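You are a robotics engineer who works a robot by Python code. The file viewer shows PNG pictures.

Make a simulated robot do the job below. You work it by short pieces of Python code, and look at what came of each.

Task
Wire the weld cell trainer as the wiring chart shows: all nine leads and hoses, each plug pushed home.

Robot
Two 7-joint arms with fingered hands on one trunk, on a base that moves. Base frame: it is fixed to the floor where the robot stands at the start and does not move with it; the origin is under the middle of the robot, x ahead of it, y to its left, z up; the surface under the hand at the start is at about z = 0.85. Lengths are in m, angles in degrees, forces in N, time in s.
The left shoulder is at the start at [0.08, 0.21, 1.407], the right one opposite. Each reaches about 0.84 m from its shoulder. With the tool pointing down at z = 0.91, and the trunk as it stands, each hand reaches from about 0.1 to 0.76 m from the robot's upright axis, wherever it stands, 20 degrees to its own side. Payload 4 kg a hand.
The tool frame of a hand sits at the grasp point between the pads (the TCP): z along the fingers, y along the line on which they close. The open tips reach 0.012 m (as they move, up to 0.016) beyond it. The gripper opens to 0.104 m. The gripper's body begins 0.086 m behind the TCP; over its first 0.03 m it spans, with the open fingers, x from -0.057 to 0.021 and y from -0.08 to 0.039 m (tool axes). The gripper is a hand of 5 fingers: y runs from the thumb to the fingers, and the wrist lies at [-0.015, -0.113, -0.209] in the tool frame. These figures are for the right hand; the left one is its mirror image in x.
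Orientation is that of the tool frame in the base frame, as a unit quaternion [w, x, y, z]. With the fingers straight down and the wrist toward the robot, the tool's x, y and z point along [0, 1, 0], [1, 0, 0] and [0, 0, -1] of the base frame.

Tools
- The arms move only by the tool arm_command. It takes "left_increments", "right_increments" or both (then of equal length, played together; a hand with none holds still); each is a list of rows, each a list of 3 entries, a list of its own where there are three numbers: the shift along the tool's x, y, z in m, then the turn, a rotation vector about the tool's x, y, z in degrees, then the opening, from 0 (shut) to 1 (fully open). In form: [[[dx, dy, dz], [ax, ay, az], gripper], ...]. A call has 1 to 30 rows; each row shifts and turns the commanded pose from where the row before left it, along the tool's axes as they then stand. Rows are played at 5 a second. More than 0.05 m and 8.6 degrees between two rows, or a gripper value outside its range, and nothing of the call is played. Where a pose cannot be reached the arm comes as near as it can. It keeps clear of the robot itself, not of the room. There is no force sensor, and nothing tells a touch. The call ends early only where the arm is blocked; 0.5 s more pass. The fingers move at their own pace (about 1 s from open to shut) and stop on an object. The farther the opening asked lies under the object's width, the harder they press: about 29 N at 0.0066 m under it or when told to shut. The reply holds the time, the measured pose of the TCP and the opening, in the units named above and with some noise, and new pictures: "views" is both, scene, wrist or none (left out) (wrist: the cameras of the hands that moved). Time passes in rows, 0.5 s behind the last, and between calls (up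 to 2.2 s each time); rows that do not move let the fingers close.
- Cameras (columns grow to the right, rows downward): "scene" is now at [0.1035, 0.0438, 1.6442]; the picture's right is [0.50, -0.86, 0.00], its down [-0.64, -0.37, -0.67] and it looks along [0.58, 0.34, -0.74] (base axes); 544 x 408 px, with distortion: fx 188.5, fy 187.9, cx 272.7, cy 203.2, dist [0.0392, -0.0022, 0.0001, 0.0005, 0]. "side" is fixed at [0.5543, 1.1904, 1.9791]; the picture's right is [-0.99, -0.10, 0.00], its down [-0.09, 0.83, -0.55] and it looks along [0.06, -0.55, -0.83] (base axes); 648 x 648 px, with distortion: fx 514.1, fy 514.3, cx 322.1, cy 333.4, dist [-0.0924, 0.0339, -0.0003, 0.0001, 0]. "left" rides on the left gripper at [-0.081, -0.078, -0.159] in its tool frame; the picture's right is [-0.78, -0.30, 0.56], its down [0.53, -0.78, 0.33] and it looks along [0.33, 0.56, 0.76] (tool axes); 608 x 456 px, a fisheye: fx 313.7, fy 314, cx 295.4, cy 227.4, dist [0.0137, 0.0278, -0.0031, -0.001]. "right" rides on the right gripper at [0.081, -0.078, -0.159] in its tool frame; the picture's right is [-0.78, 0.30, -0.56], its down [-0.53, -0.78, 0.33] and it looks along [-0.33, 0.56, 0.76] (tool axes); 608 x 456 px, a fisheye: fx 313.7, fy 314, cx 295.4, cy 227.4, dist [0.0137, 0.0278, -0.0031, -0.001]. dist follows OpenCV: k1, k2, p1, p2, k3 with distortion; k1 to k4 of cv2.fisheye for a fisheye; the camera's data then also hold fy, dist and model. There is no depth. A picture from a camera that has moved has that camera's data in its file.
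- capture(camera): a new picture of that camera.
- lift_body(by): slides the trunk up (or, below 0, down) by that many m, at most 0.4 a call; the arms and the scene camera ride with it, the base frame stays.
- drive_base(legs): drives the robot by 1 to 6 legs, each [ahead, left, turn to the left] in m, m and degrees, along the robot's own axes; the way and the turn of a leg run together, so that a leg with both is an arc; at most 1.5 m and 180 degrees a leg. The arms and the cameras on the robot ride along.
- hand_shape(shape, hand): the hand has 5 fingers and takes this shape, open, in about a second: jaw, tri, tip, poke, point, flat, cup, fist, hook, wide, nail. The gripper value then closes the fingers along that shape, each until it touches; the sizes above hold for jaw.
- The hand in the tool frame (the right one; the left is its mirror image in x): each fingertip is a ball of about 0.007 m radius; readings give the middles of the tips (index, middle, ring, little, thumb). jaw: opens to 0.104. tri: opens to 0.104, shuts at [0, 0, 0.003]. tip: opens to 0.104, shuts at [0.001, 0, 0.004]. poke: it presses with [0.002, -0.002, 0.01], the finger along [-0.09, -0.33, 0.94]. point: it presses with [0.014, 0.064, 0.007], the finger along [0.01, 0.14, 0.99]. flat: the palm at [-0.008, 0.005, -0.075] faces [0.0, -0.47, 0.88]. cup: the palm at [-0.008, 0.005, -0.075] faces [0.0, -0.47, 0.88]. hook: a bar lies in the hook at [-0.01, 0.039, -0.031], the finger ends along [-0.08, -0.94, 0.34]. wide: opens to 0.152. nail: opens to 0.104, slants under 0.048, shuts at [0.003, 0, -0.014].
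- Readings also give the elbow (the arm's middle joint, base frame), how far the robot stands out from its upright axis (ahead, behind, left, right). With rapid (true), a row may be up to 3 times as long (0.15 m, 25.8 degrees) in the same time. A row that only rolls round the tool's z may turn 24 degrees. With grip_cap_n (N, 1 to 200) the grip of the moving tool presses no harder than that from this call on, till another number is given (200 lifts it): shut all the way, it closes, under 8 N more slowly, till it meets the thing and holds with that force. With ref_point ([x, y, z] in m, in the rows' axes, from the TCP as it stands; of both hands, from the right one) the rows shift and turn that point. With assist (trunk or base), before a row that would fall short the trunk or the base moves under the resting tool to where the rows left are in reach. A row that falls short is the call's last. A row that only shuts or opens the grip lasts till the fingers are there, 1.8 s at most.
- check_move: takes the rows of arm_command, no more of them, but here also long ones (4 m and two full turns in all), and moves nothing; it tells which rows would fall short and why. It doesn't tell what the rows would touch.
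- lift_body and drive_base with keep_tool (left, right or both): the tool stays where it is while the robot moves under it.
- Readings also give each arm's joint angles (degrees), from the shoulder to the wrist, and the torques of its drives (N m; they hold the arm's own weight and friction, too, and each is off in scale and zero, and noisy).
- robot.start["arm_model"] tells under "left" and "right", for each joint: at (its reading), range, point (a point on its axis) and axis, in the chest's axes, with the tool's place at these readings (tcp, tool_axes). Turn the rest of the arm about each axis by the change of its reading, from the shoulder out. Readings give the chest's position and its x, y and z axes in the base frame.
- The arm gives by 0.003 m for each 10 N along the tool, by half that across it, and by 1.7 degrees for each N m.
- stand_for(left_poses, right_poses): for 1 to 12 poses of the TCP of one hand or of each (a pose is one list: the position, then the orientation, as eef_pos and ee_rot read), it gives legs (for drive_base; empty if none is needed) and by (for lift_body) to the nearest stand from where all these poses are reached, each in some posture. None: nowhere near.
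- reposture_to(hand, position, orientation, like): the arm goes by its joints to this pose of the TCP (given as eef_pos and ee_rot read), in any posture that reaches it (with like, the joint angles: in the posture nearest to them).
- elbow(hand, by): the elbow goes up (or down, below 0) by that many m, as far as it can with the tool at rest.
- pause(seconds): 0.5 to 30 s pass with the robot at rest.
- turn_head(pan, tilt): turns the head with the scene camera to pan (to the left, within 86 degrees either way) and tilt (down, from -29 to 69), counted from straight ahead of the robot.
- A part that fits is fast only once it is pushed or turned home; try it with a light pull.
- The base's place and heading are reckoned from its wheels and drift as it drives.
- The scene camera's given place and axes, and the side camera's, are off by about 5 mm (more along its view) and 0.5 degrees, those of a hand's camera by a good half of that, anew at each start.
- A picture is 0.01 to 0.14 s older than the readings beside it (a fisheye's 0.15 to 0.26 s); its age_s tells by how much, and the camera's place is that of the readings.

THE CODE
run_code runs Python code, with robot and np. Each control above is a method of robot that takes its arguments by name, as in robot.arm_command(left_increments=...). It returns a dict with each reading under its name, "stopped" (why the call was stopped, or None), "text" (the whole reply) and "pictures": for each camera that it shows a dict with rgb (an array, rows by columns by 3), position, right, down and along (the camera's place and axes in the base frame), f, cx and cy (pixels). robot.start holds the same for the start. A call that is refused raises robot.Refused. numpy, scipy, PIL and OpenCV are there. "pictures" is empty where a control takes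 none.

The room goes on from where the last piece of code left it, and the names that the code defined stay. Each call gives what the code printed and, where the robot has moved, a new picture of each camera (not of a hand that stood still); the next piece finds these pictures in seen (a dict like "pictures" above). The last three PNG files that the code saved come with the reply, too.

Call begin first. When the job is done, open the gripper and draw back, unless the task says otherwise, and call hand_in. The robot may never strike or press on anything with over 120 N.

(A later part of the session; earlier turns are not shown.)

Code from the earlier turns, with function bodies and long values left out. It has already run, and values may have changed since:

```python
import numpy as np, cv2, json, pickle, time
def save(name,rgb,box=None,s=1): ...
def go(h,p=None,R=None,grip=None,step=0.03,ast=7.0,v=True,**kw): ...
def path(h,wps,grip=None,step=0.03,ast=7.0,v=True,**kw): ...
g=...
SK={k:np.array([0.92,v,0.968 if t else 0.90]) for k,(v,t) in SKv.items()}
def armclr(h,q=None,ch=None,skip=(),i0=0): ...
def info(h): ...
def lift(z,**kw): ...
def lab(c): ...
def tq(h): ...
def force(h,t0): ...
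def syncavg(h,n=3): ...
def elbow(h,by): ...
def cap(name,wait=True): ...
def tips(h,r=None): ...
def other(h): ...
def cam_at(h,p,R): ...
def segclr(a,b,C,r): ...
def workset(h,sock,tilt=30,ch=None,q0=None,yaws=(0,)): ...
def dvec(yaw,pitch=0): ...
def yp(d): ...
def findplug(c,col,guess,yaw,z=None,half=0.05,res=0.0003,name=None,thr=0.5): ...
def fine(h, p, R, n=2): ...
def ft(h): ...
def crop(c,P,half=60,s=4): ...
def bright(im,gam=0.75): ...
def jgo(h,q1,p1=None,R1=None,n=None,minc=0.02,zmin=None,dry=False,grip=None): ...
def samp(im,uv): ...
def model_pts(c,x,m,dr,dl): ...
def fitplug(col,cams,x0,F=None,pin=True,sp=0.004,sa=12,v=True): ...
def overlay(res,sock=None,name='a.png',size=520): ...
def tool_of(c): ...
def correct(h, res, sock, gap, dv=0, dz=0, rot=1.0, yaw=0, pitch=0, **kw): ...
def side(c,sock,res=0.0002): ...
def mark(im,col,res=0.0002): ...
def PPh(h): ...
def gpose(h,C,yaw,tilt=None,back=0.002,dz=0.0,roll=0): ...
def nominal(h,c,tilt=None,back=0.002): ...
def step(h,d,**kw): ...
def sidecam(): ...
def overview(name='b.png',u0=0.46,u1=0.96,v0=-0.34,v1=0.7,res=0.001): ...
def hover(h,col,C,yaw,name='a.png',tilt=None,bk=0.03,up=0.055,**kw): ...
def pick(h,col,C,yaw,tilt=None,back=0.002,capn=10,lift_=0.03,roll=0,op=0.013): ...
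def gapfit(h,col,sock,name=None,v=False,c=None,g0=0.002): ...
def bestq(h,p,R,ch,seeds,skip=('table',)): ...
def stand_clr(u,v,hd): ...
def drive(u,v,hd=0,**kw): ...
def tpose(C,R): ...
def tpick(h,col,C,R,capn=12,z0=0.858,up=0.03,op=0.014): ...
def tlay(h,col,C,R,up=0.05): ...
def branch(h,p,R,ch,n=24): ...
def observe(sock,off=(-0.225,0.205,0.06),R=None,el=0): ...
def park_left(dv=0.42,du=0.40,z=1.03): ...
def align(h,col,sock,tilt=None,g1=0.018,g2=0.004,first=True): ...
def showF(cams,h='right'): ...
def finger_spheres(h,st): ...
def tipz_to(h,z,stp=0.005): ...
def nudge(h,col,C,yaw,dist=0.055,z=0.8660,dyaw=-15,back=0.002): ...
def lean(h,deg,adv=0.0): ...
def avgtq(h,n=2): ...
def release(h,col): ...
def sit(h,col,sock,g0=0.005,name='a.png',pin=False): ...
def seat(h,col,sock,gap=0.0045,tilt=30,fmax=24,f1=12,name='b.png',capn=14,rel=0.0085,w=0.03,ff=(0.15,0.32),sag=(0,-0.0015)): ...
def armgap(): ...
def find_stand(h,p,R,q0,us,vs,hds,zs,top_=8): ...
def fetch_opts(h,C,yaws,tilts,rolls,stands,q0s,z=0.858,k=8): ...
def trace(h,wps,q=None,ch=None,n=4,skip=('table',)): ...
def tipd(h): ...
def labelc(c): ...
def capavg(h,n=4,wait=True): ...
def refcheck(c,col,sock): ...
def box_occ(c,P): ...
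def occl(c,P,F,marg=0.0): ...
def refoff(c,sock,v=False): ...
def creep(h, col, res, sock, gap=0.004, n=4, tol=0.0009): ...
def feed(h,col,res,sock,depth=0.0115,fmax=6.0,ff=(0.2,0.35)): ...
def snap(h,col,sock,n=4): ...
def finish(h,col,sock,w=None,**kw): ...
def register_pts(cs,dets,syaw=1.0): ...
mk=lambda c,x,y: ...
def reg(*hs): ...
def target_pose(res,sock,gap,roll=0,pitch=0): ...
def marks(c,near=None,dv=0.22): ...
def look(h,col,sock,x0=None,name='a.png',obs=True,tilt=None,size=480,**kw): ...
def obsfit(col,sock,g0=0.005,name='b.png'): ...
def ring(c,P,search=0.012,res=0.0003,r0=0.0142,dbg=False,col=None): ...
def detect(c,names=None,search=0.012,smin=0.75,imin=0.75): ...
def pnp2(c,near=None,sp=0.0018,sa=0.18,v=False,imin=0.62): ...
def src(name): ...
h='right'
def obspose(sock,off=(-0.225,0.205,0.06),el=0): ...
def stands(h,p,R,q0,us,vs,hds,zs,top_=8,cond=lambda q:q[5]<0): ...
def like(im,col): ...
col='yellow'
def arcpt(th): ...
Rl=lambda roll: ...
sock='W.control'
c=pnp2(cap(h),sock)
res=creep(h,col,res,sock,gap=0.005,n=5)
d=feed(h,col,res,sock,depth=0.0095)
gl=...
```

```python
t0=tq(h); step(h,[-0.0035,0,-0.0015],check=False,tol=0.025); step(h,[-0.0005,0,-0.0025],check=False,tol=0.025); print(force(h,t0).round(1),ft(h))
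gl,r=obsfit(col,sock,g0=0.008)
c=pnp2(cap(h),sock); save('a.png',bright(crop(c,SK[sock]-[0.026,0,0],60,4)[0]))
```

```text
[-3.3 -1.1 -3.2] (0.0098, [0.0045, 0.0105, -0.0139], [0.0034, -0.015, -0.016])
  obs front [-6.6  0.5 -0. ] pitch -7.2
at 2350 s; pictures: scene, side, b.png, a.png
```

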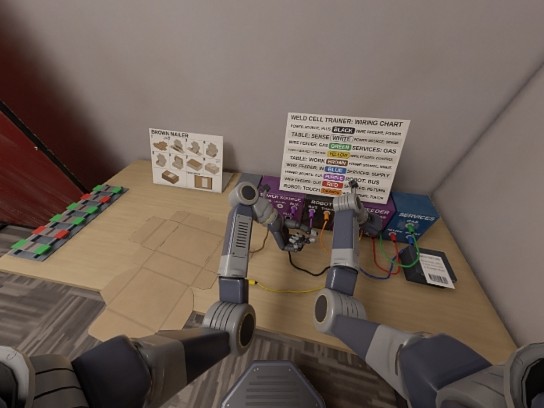

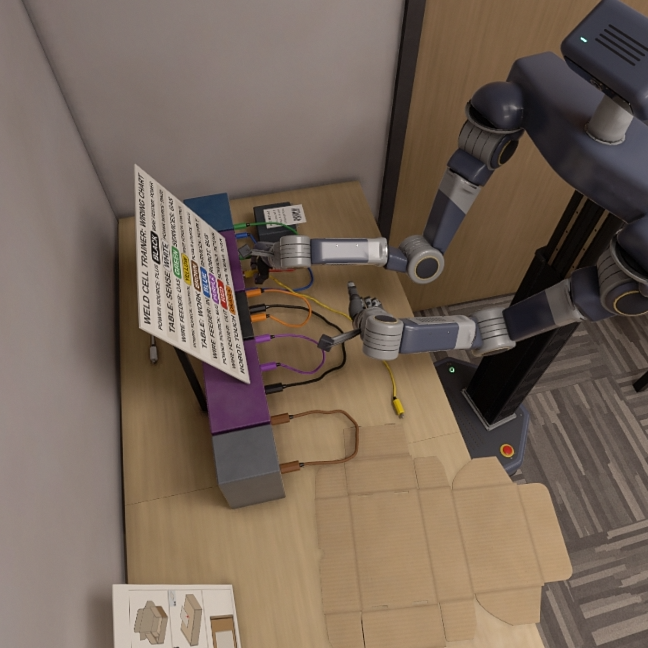

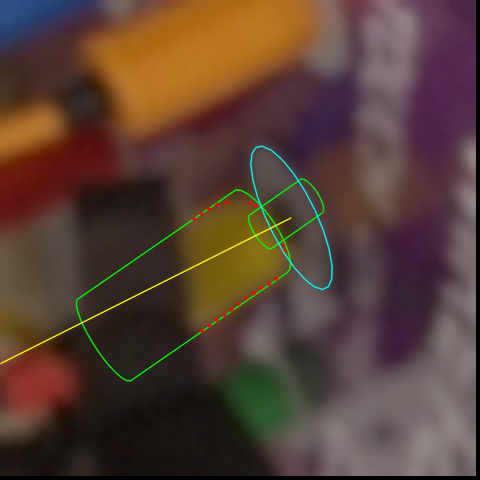

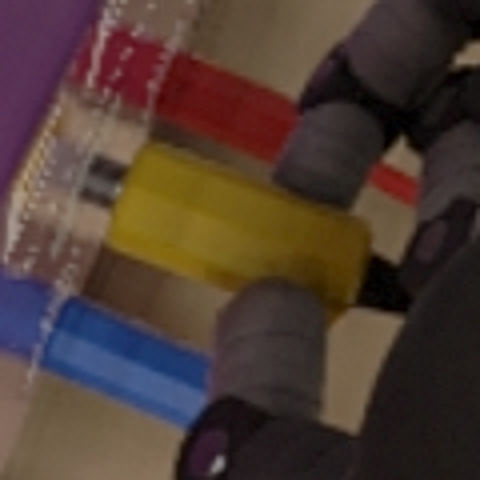

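```python
t0=tq(h); step(h,[0,0,-0.0025],check=False,tol=0.025); gl,r=obsfit(col,sock,g0=0.006)
for i in range(5):
    dz=float(np.clip(np.radians(r['x'][4])*0.026*0.5,-0.001,0.0006))
    step(h,[0.0017,0.0001,dz+0.0002],check=False,tol=0.025); F=force(h,t0); gl,r=obsfit(col,sock,g0=max(gl-0.0015,0.001)); print('  +F',F.round(1),tipd(h))
    if gl<0.002 or F[0]>7.5: break
print(armclr(h,skip=('table',)))
```

```text
obs front [-6.4  0.2  1.1] pitch -2.6
  obs front [-5.7  0.   0.9] pitch -1.0
  +F [ 2.1 -0.1 -0.4] 0.0249
  obs front [-5.3 -0.1  1. ] pitch -0.3
  +F [2.2 0.5 0.7] 0.0249
  obs front [-2.5  0.3  0.7] pitch -3.0
  +F [ 1.5 -0.1  0.4] 0.0248
  obs front [-0.4 -0.3  0.7] pitch 2.2
  +F [ 2.9 -0.1  0.7] 0.0246
(0.017, 'boxes', 0)
at 2355 s; pictures: scene, right, side, b.png
```

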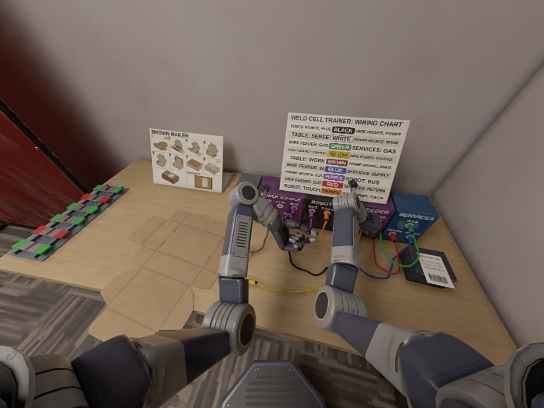

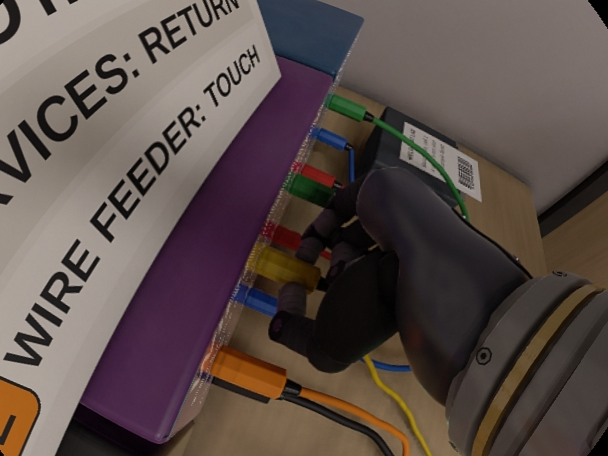

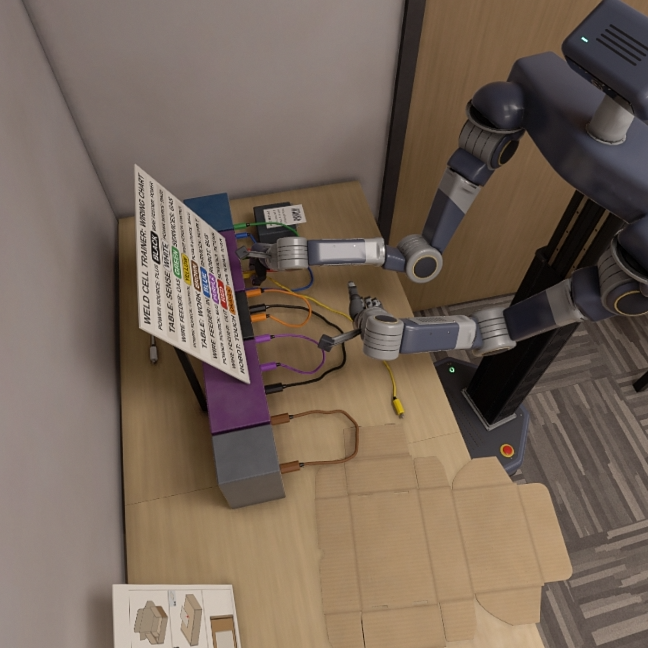

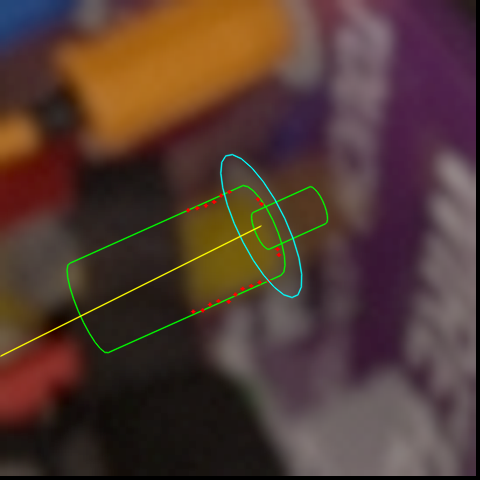

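```python
go('left',g.cmd['left'][0]+[0,0.012,0],v=False)
gp=finish(h,col,sock); print(gp,g.seated); info(h); print(armgap())
```

```text
fit C [0.9018 0.0889 0.9688] yaw 0.4 pitch 0.6 sd [0.1 0.1 0.1] [0.5 0.8] n [(46, 0), (46, 0)] dr,dl [-0.5 -0.9 -0.7 -1. ] rms 0.4
  front [-0.2  1.1  1. ] tail [-36.2   0.8   0.7]
push dp [ 1.5 -2.9  0.6] cmd [2.  0.1 0.1] F [ 1.7 -0.6 -0.4] gap -0.3
push dp [ 3.  -2.2 -0.7] cmd [4.  0.1 0.3] F [1.5 0.4 0.4] gap 0.6
push dp [ 3.2 -2.6 -0.8] cmd [6.  0.2 0.4] F [4.8 0.  1.6] gap 0.7
push dp [ 3.6 -2.8 -0. ] cmd [8.  0.2 0.5] F [7.5 0.9 2.5] gap 0.5
push dp [ 3.9 -2.7 -0.2] cmd [10.   0.3  0.6] F [9.9 2.6 3.4] gap 0.5
end dp [ 3.9 -2.8 -0.1] cmd [12.   0.3  0.6] F [11.7  1.7  3.4] gap 0.5 w 0.0024 0.0038
gap pushed 0.5 after -0.2
-0.2 {'S.supply': 'blue', 'W.in': 'blue', 'S.return': 'red', 'W.out': 'red', 'P.plus': 'black', 'W.power': 'black', 'T.work': 'brown', 'P.minus': 'brown', 'W.gas': 'green', 'S.gas': 'green', 'W.touch': 'orange', 'R.touch': 'orange', 'R.bus': 'purple', 'P.bus': 'purple', 'W.control': 'yellow'}
right p [0.8618 0.0858 1.0069] err [-0.3 -0.7 -0.2] [ 0.  0. -0.] w 0.0277 q [-22.  31.  34.  87. -54. -82.  93.] elb [0.47 0.22 1.05] clr (0.115, 'boxes', 12)
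(0.054, (np.int64(33), np.int64(27)))
at 2382 s; pictures: scene, right, left, side, a.png, b.png
```

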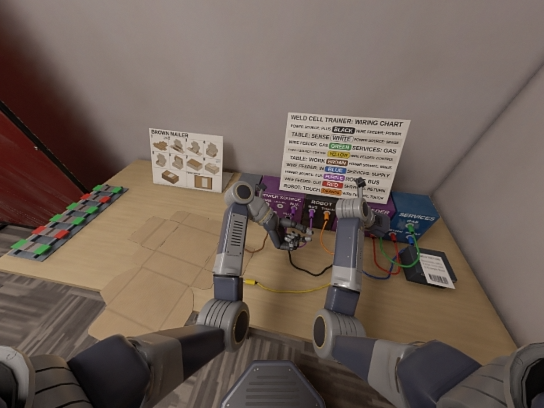

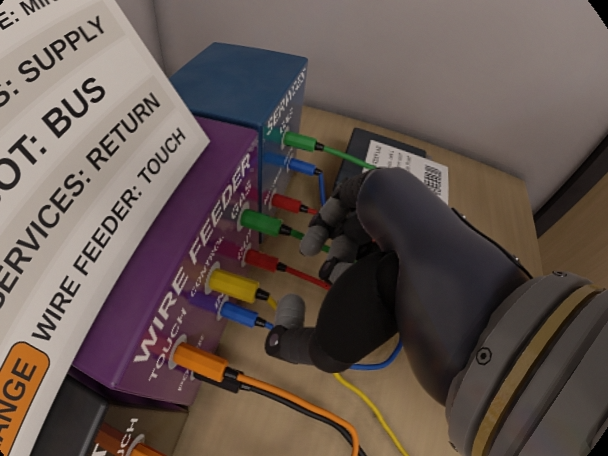

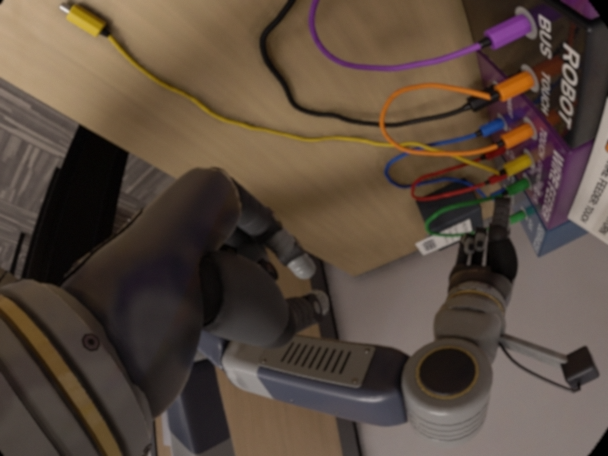

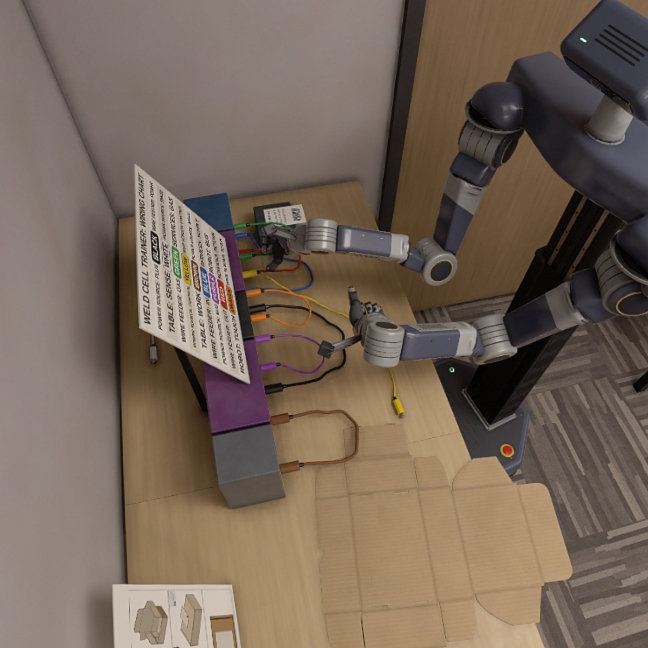

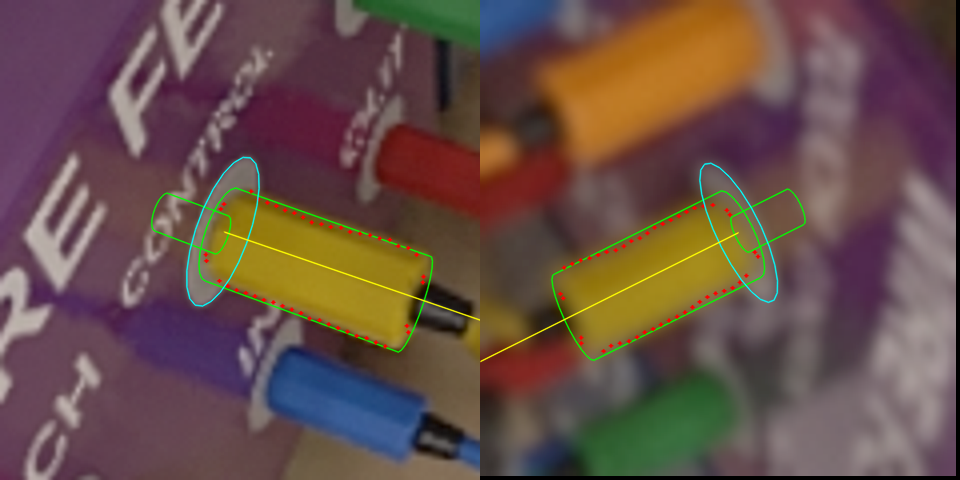

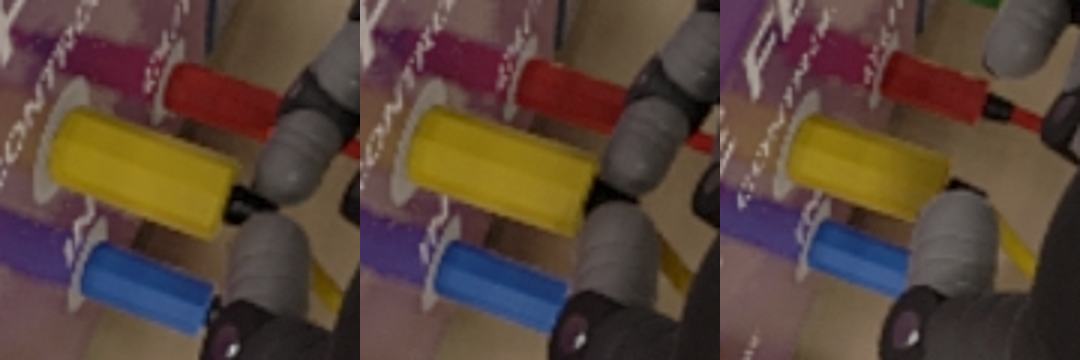

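```python
step(h,[-0.04,0,0.04]); park_left(dv=0.40,du=0.38,z=1.06)
c=overview(); f0=findplug(c,col,[0.617,0.48],88,name='a.png'); C,yaw=f0
drive(0.115,0.63,6); lift(1.35)
go(h,*gpose(h,[0.74,0.43,1.04],50,22,0)); reg()
trace(h,[gpose(h,[0.67,0.45,0.98],75,28,0),gpose(h,C,yaw,30,0.03,0.055),gpose(h,C,yaw,30,0.005)])
fp=hover(h,col,C,yaw,tilt=30)
```

```text
way: clearance (0.127, 'card', 23) to other arm 0.108 lowest 1.06
left p [0.5265 0.7891 1.0591] err [ 0.8  0.2 -0.9] [ 0.1 -0.1  0.1] w 0.0087 q [  30.   20.   22.  119.   20. -108.  -17.] elb [0.34 0.59 1.03] clr (0.115, 'card', 23)
yellow at [0.6185 0.4809 0.858 ] yaw 93.8 len 39.2 wid 18.2
base [0.1119 0.6347 5.7323] (0.1, 'leg') []
chest [0.1176 0.6332 1.3484] []
right p [0.7416 0.4292 1.0287] err [-0.7 -2.   2.6] [ 0.4 -0.3  0.1] w 0.0277 q [-16.  29.  30.  89. -17. -72.  36.] elb [0.33 0.49 1.08] clr (0.197, 'card', 23)
register n [11] shift mm [ 2.4 -1.5 -0.2] yaw 0.0 rms 0.06
register n [11] shift mm [ 0. -0. -0.] yaw -0.0 rms 0.07
base [0.1144 0.6331 5.7331]
   [0.672 0.453 0.966] [-12.  12.  32.  94.  18. -66.   7.] 0.0 (0.192, 'card', 29)
   [0.621 0.455 0.9  ] [ -6.   8.  34.  85.  37. -69. -23.] 0.0 (0.152, 'card', 29)
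   [0.62  0.48  0.845] [ -9.   6.  32.  76.  40. -58. -27.] 0.0 (0.121, 'card', 29)
right p [0.6199 0.4534 0.8993] err [-1.3 -2.  -0.3] [ 0.2 -0.   0.1] w 0.0297 q [ -5.   8.  33.  85.  38. -70. -24.] elb [0.24 0.44 1.05] clr (0.11, 'table', 12)
pnp n 8 rms 0.059 dp mm [-0.3  0.5  0.3] da [-0.01 -0.04 -0.06]
yellow at [0.6163 0.4827 0.858 ] yaw 94.0 len 37.7 wid 17.3
at 2397 s; pictures: scene, right, left, side, b.png, a.png
```

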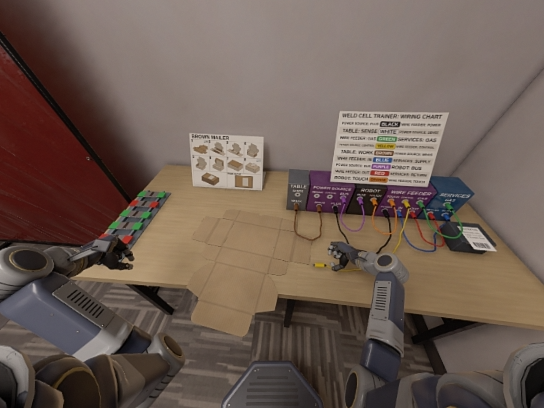

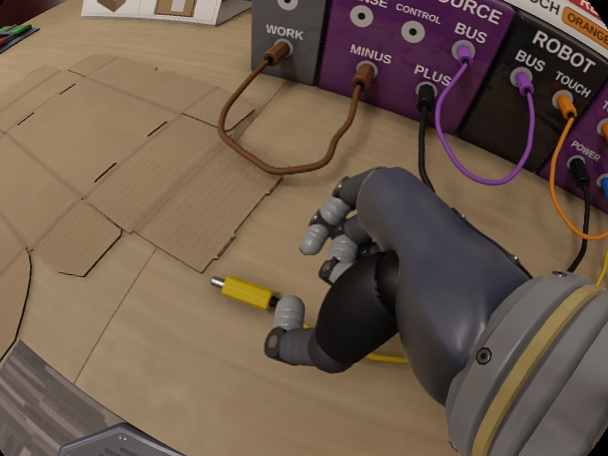

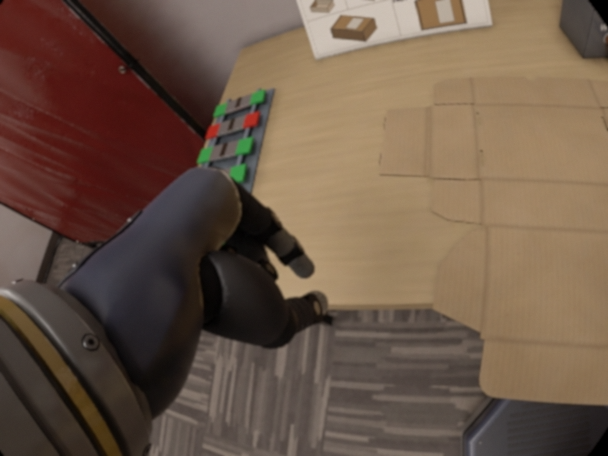

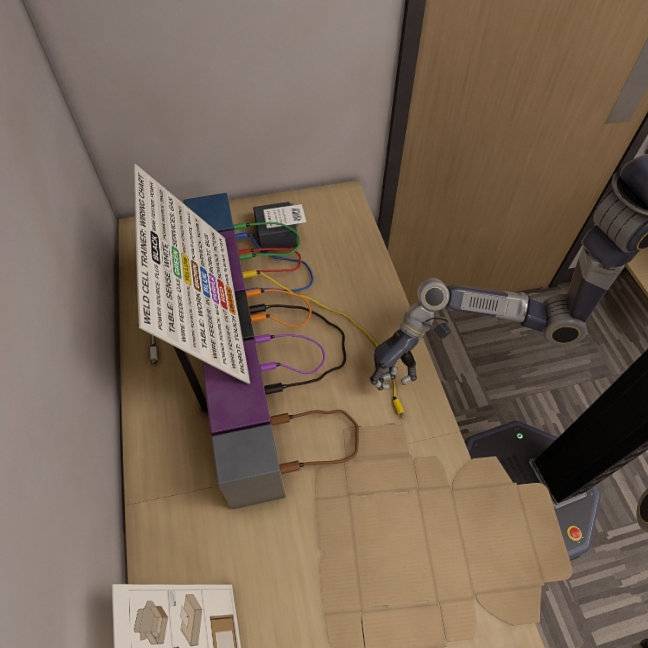

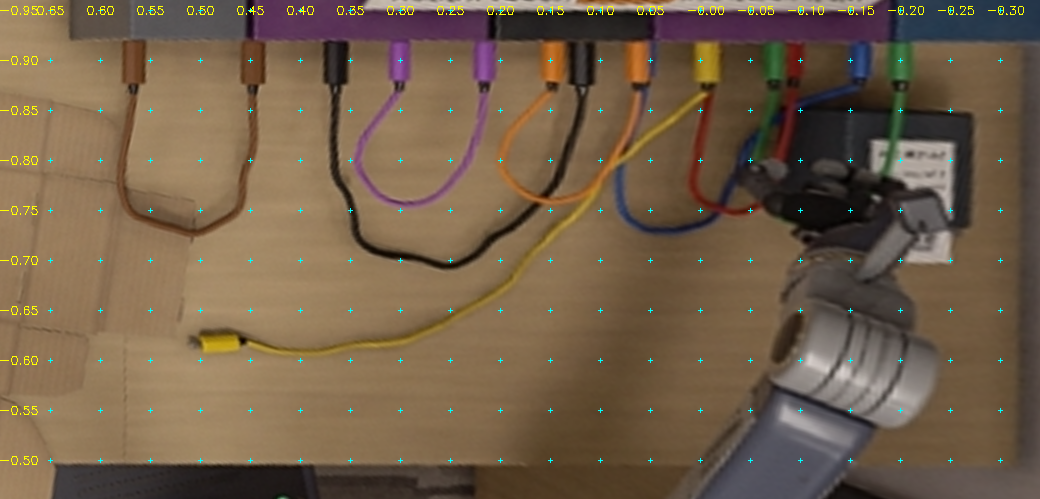

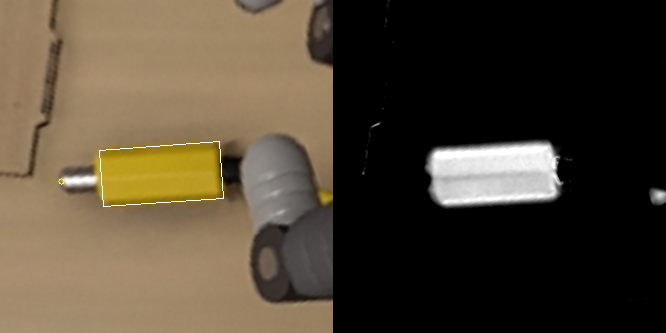

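```python
sock='P.control'
pick(h,col,fp[0],fp[1],tilt=30,back=0.005); print(tipd(h))
if tipd(h)>0.02:
    go(h,grip=0.0,grip_cap_n=11,v=False)
    wps=[gpose(h,[0.645,0.478,0.93],80,30,0),gpose(h,[0.71,0.47,0.97],48,30,0),gpose(h,[0.775,0.45,0.98],18,30,0)]
    path(h,wps,step=0.012,ast=4); print(tipd(h))
    drive(0.225,0.655,8,keep_tool='right'); reg()
    go(h,*gpose(h,SK[sock]+[-0.078,0.002,0.002],0,30,0),step=0.010,ast=4); print(tipd(h))
    observe(sock,off=(-0.225,0.23,0.06),el=12); print(armgap())
    g.inhand=None; c=pnp2(cap(h),sock); res=look(h,col,sock,x0=nominal(h,c,24,0.005),size=560)
```

```text
dz 0.0 tips z [0.8582 0.8587] F [ 0.2  0.5 -3.6]
held (0.0104, [0.0028, 0.0119, -0.0131], [0.003, -0.0144, -0.0152])
right p [0.6189 0.4827 0.877 ] err [1.3 1.  3.4] [0.1 0.1 0.3] w 0.0104 q [ -8.   5.  30.  82.  39. -62. -22.] elb [0.22 0.44 1.05] clr (0.087, 'table', 12)
lifted (0.0104, [0.0028, 0.0119, -0.0131], [0.003, -0.0144, -0.0152])
0.0264
right p [0.7808 0.4534 0.9696] err [1.4 3.  3. ] [-0.1 -0.2  0.2] w 0.0101 q [-25.  32.  29.  69. -48. -63.  91.] elb [0.33 0.51 1.09] clr (0.18, 'table', 12)
0.0259
base [0.2323 0.6537 8.2331] (0.054, 'leg') []
register n [10] shift mm [-3.3 -1.9  0.8] yaw -0.07 rms 0.16
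register n [9] shift mm [0. 0. 0.] yaw 0.01 rms 0.15
base [0.2295 0.6525 8.1727]
right p [0.844  0.4295 0.9571] err [-2.3  0.5  0.5] [-0.2  0.1  0.3] w 0.01 q [-26.  26.  32.  74. -54. -74. 107.] elb [0.43 0.53 1.07] clr (0.11, 'boxes', 15)
0.0263
way: clearance (0.147, 'card', 23) to other arm 0.032 lowest 1.075
left p [0.694  0.6404 1.0763] err [-1.  -0.1  1.8] [ 0.  -0.   0.2] w 0.0087 q [ -27.   32.   25.   75.   45. -109.  105.] elb [0.41 0.82 1.09] clr (0.17, 'card', 23)
(0.033, (np.int64(33), np.int64(14)))
fit C [0.8466 0.43   0.9679] yaw 3.2 pitch 2.7 sd [0.2 0.2 0.4] [1.1 2.2] n [(30, 0), (21, 0)] dr,dl [-0.8  0.2 -0.1 -0.9] rms 0.55
  tip-socket mm [-43.5   3.7   1.3] yp [3.2 2.7] in hand [ 3.7 -1.4  3.5] [ 0.888 -0.055  0.457] tips 0.0262 rings/marks [(7, 0), (3, 4)] off [ 2.5 -1.4 -1.4]
at 2426 s; pictures: scene, right, left, side, a.png
```

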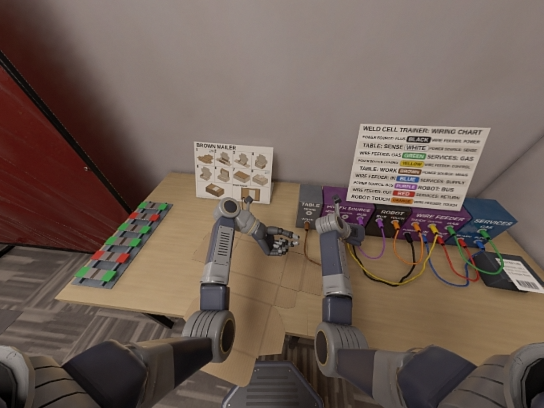

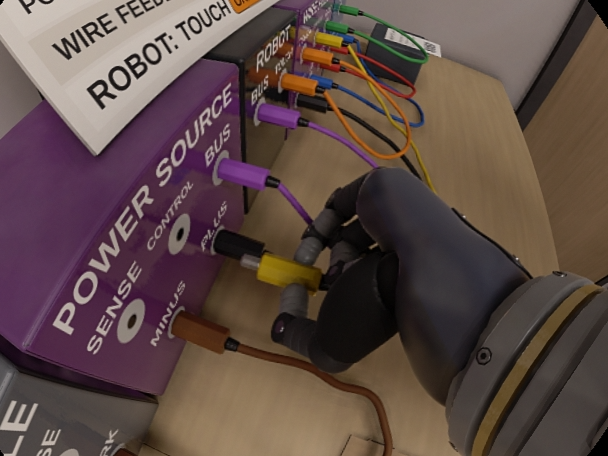

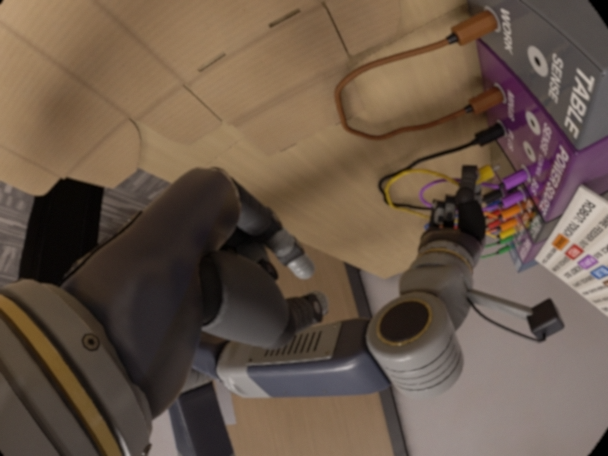

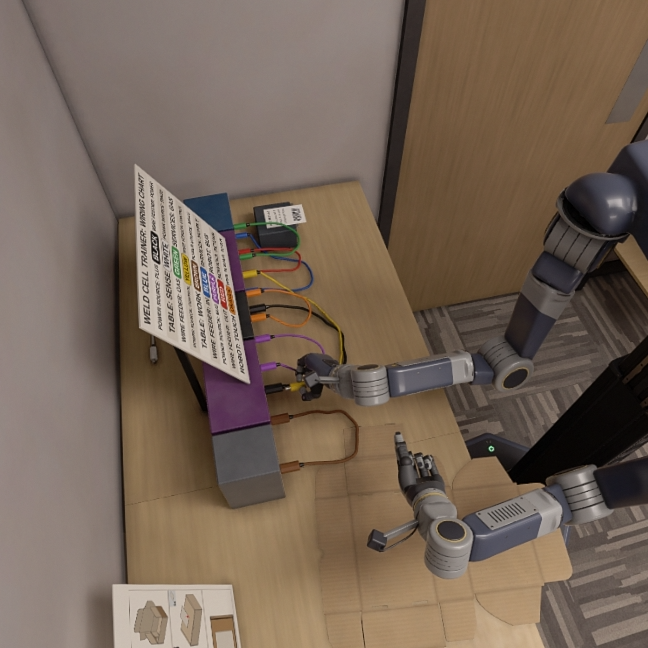

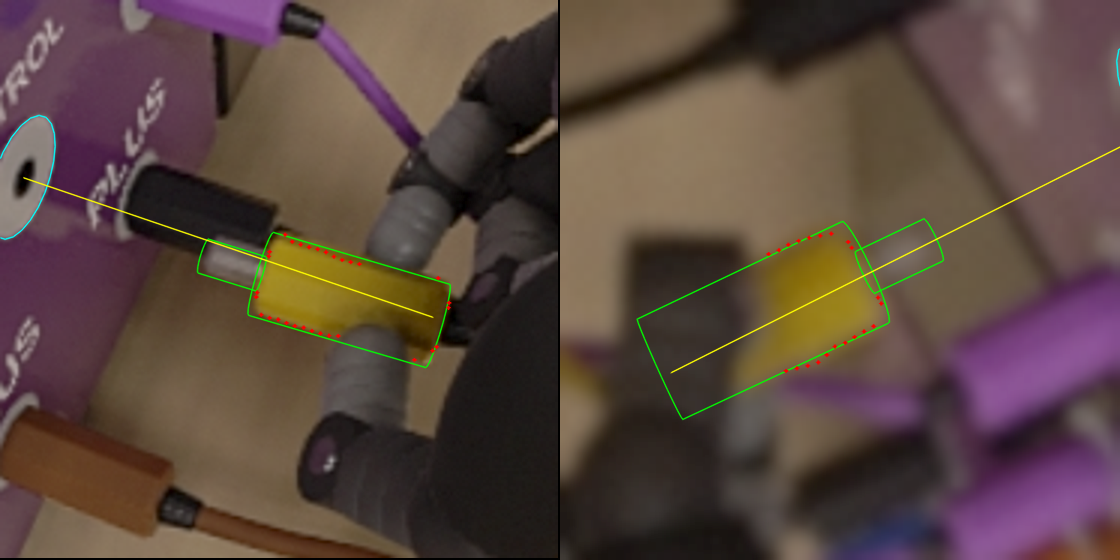

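```python
correct(h,res,sock,0.020,rot=0.5); res=look(h,col,sock,name=None,sp=0.002,sa=4)
res=creep(h,col,res,sock,gap=0.005,n=4); print(armclr(h,skip=('table',)),armgap(),ft(h))
```

```text
correct: turn 2.1 shift [23.1 -2.8 -0.6]
right p [0.8675 0.4256 0.9551] err [-1.9 -0.6 -0.8] [-0.1 -0.2  0.2] w 0.0098 q [-22.  32.  31.  67. -57. -73. 108.] elb [0.46 0.54 1.09] clr (0.087, 'boxes', 12)
fit C [0.8703 0.4259 0.9668] yaw 1.5 pitch 1.7 sd [0.  0.2 0.3] [0.9 1.7] n [(30, 0), (21, 0)] dr,dl [-0.2  0.3 -0.6 -0.5] rms 0.57
  tip-socket mm [-19.7  -1.3  -0.3] yp [1.5 1.7] in hand [ 3.6 -0.6  3.6] [ 0.888 -0.054  0.457] tips 0.0262 rings/marks [(5, 0), (3, 3)] off [ 2.6 -1.1 -0.4]
  tip-socket mm [-13.6   1.2   1.9] yp [3.8 6.1] in hand [ 3.4 -0.   4.4] [ 0.917 -0.093  0.388] tips 0.0262 rings/marks [(3, 4), (3, 2)] off [ 1.7 -2.   1. ]
  tip-socket mm [-8.   1.2  1.5] yp [4.2 6.2] in hand [ 3.8 -0.4  3.9] [ 0.918 -0.099  0.385] tips 0.0262 rings/marks [(3, 4), (1, 0)] off [ 1.5 -1.5 -0.3]
  tip-socket mm [-4.8 -0.4 -0.3] yp [2.5 3.5] in hand [ 4.  -0.7  3.3] [ 0.9   -0.071  0.43 ] tips 0.0262 rings/marks [(3, 4), (2, 0)] off [ 2.4 -2.1 -1.1]
(0.037, 'boxes', 3) (0.046, (np.int64(33), np.int64(27))) (0.0098, [0.0032, 0.0124, -0.0127], [0.0021, -0.0137, -0.015])
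at 2432 s; pictures: scene, right, side, a.png
```

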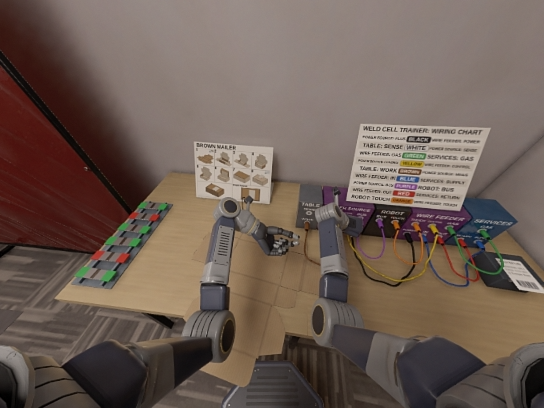

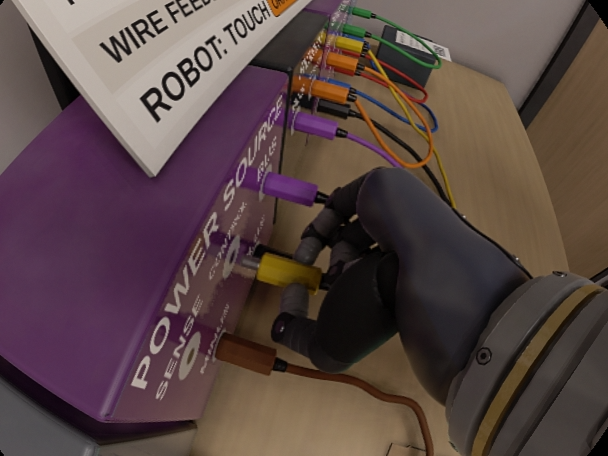

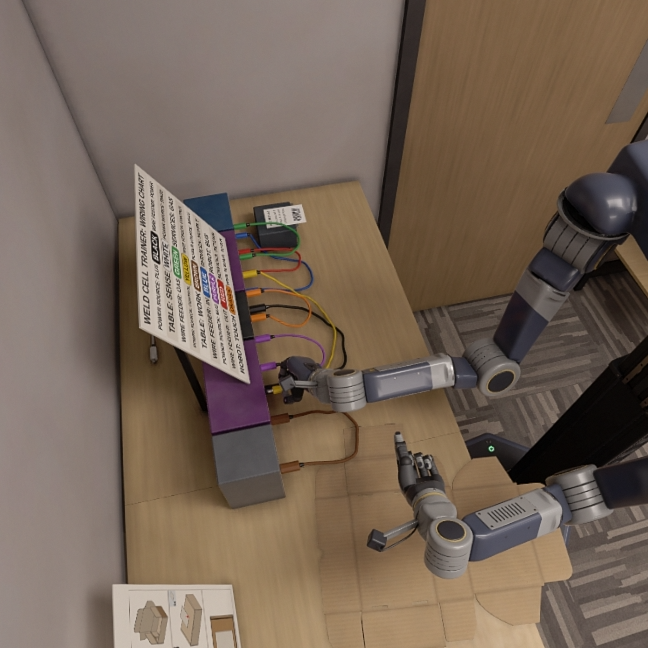

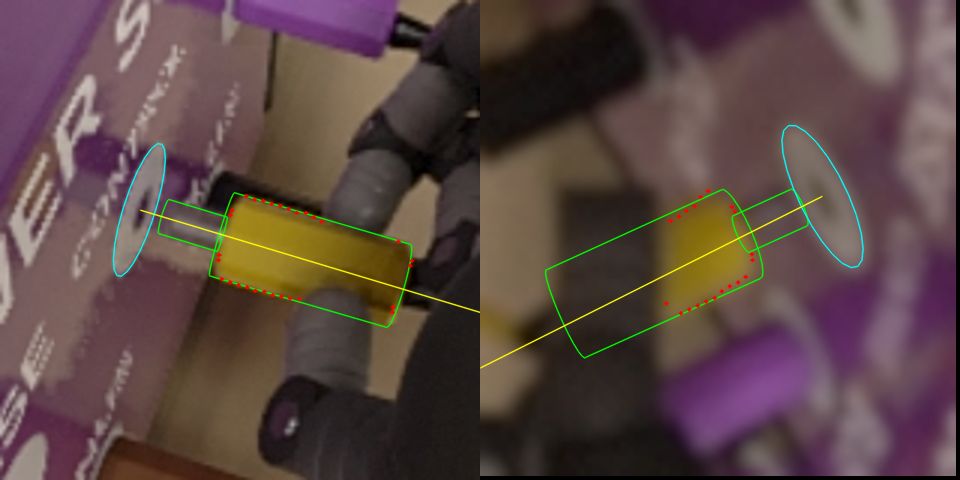

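```python
d=feed(h,col,res,sock,depth=0.0095,ff=(0.2,0.25)); gl,r=obsfit(col,sock)
if 0.002<gl<0.007 and d>0.005: gl=snap(h,col,sock,3)
print(gl,armclr(h,skip=('table',)),armgap())
```

```text
feed [(0.1, -0.7, -1.8, 0.0), (0.5, -1.3, -2.1, 0.3), (1.0, -1.2, -1.8, 0.4), (1.6, -0.9, -1.9, 2.5), (2.9, -1.3, -0.9, 4.3)] 0.0248
  obs front [-12.1   0.3  -2.1] pitch -2.6
0.01214654486926181 (0.03, 'boxes', 3) (0.044, (np.int64(33), np.int64(27)))
at 2438 s; pictures: scene, right, side, b.png
```

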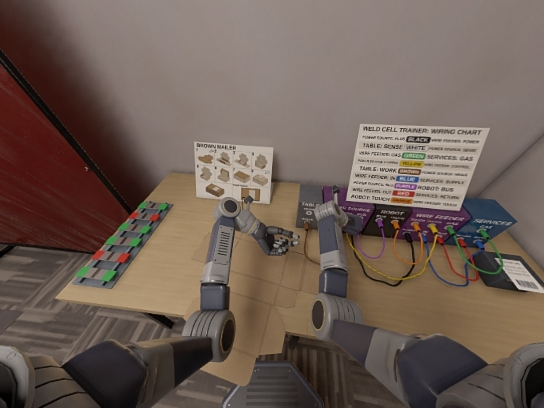

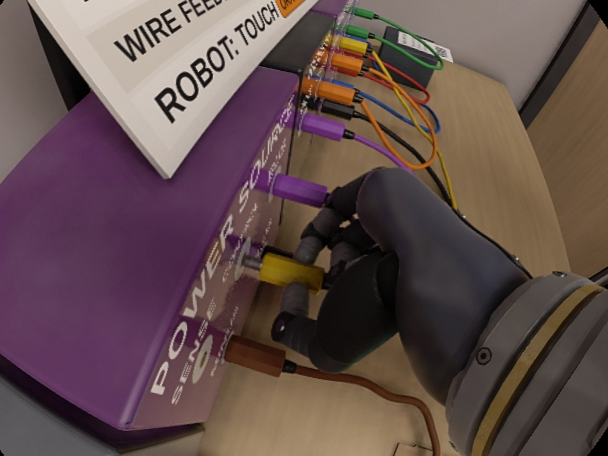

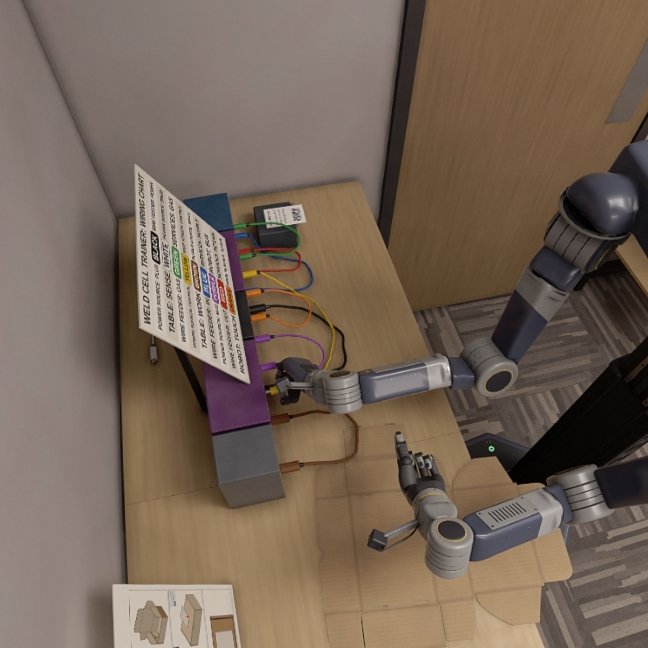

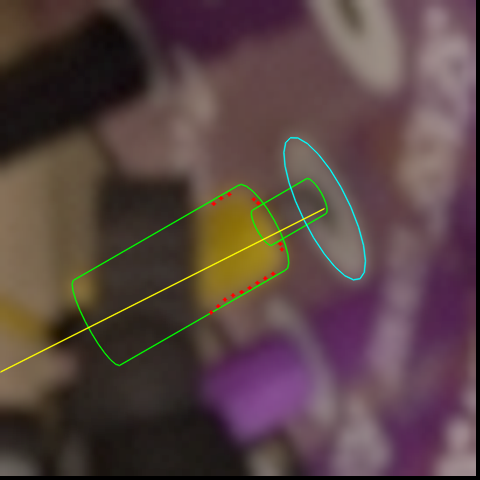

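```python
step(h,[-0.004,0,0],check=False); step(h,[-0.004,0,0.001],check=False); syncavg(h,3)
res=look(h,col,sock,name=None,sp=0.003,sa=5)
res=creep(h,col,res,sock,gap=0.0035,n=4,tol=0.0008); print(ft(h))
```

```text
fit C [0.8881 0.4269 0.9683] yaw 0.6 pitch 4.7 sd [0.1 0.3 0.5] [1.3 2.4] n [(29, 0), (19, 0)] dr,dl [-0.1 -0.2 -0.8 -1.1] rms 0.46
  tip-socket mm [-2.  -0.8  2.8] yp [0.6 4.7] in hand [ 4.5 -0.4  3. ] [ 0.913 -0.038  0.407] tips 0.027 rings/marks [(2, 4), (2, 0)] off [ 2.  -0.8 -0.2]
  tip-socket mm [-2.1  0.6 -1.1] yp [2.  3.5] in hand [ 3.8 -0.2  3.6] [ 0.903 -0.063  0.425] tips 0.0276 rings/marks [(2, 4), (2, 1)] off [ 1.2  0.3 -0.1]
  tip-socket mm [-1.8  0.3 -0.7] yp [1.9 3.9] in hand [ 4.  -0.4  3.6] [ 0.906 -0.062  0.419] tips 0.0276 rings/marks [(3, 4), (2, 1)] off [ 1.1  0.3 -0. ]
(0.01, [0.003, 0.0121, -0.0128], [0.0025, -0.0154, -0.0149])
at 2443 s; pictures: scene, right, side, a.png
```

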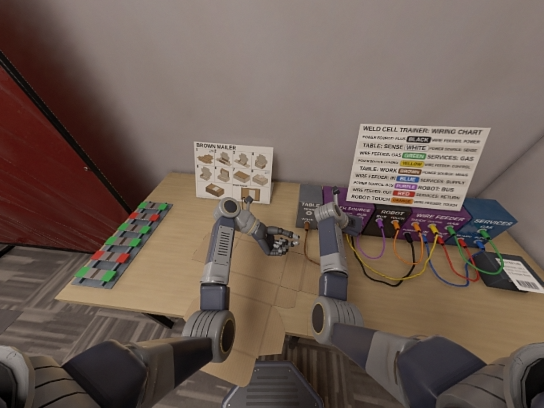

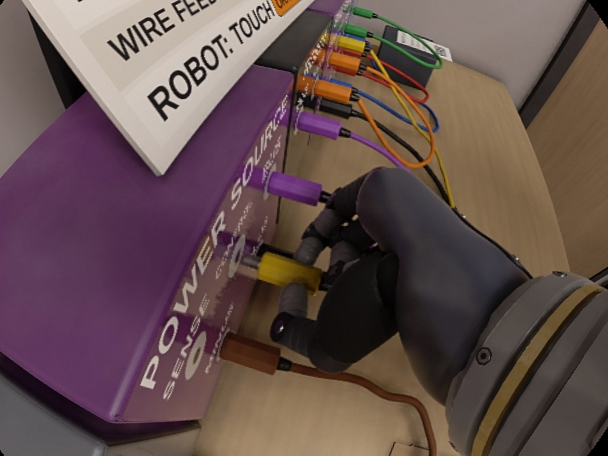

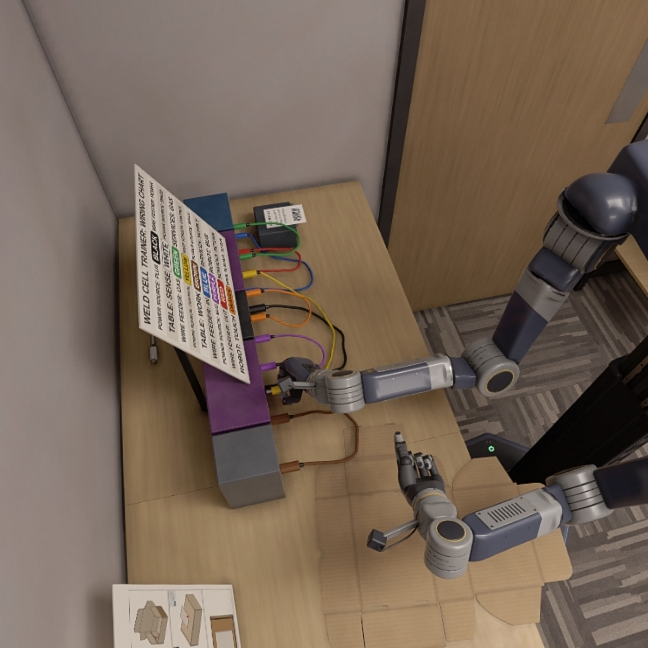

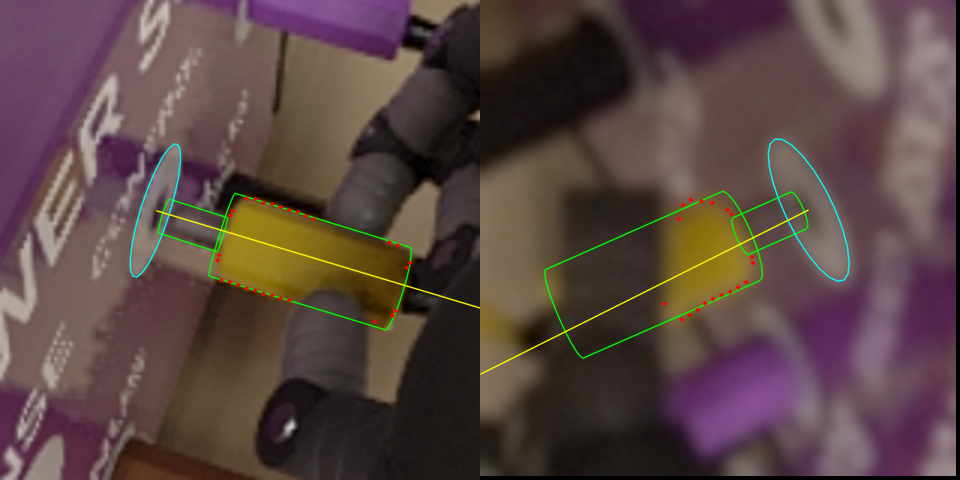

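```python
step(h,[0,0,0.0007],check=False)
d=feed(h,col,res,sock,depth=0.0105,ff=(0.2,0.25)); gl,r=obsfit(col,sock,g0=0.007)
if 0.002<gl<0.007 and d>0.005: gl=snap(h,col,sock,3)
print(gl,armclr(h,skip=('table',)),armgap())
```

```text
feed [(0.5, 1.2, 0.1, 1.1), (1.7, -0.3, -0.2, 2.0), (2.1, -0.5, -1.1, 2.4), (2.6, -1.4, 1.3, 5.2)] 0.0254
  obs front [-12.5   0.3  -1.1] pitch -5.7
0.012459707180850876 (0.028, 'boxes', 3) (0.044, (np.int64(33), np.int64(27)))
at 2448 s; pictures: scene, right, side, b.png
```

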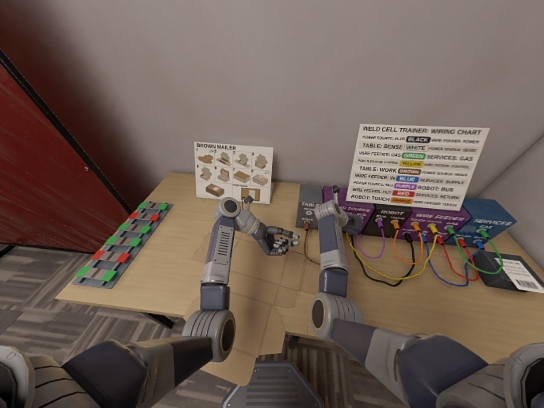

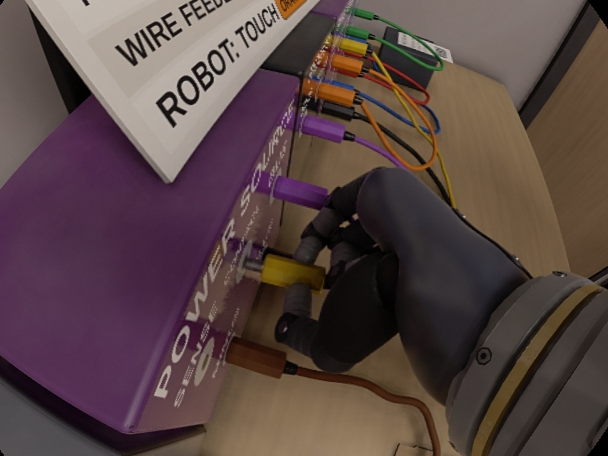

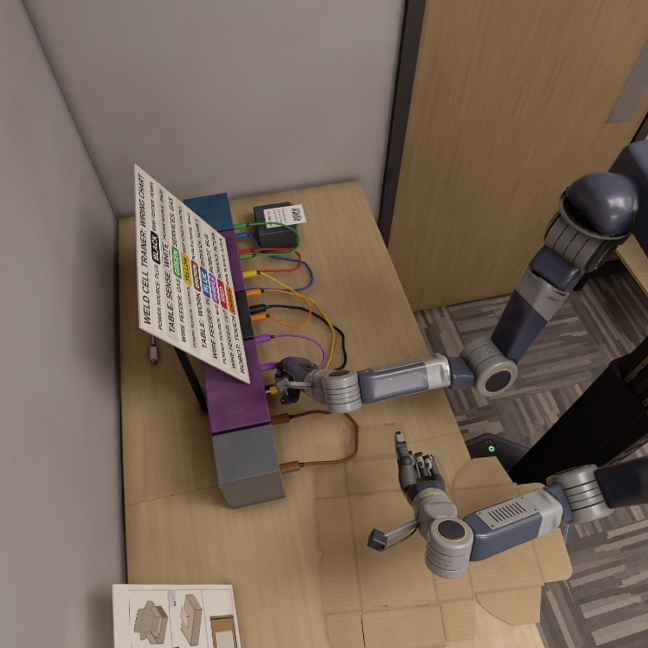

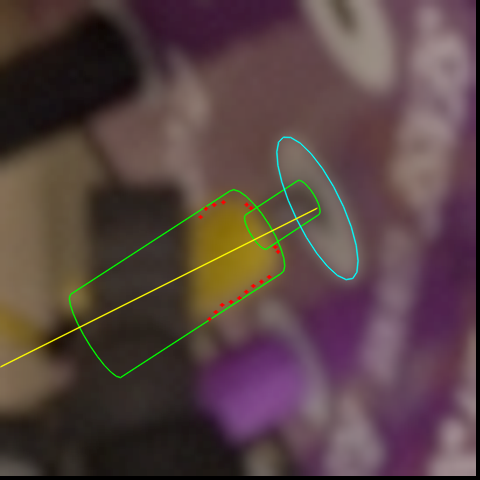

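```python
def zoom2(sock,w=26,k=10,name='a.png',off=(-0.005,0,0)):
    ims=[]
    for hh in ('right','left'):
        cs=[cap(hh) for i in range(3)]; c=pnp2(cs[-1],sock); c=dict(c,rgb=np.mean([np.asarray(x['rgb'],float) for x in cs],0).astype(np.uint8))
        o=crop(c,SK[sock]+np.array(off),w if hh=='right' else w,k); ims.append(bright(o[0]))
    save(name,np.hstack(ims))
print(src('crop')[1]); print(src('pnp2')[1]); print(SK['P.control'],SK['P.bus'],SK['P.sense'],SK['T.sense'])
zoom2(sock,name='b.png')
step(h,[-0.0035,0,-0.0008],check=False); step(h,[-0.0035,0,0],check=False)
zoom2(sock)
```

```text
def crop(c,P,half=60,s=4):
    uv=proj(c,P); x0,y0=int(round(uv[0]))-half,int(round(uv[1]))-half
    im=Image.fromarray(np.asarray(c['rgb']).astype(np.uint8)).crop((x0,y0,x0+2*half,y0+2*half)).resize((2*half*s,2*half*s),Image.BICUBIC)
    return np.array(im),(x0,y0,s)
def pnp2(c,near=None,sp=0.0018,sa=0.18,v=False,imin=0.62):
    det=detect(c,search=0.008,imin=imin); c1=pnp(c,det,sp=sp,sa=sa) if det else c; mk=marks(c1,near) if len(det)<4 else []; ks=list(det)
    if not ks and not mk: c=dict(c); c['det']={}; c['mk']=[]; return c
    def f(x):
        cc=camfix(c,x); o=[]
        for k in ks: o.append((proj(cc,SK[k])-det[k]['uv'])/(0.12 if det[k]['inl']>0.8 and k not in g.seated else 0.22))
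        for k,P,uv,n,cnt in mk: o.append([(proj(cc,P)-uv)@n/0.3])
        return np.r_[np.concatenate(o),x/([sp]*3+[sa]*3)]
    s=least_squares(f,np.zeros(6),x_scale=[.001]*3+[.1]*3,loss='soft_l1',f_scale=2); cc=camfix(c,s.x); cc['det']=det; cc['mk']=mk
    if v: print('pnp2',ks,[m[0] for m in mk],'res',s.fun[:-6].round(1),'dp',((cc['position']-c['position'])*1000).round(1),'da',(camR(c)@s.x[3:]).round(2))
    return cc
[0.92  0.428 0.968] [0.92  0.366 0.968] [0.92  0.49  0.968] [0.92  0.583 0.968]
at 2455 s; pictures: scene, right, side, b.png, a.png
```

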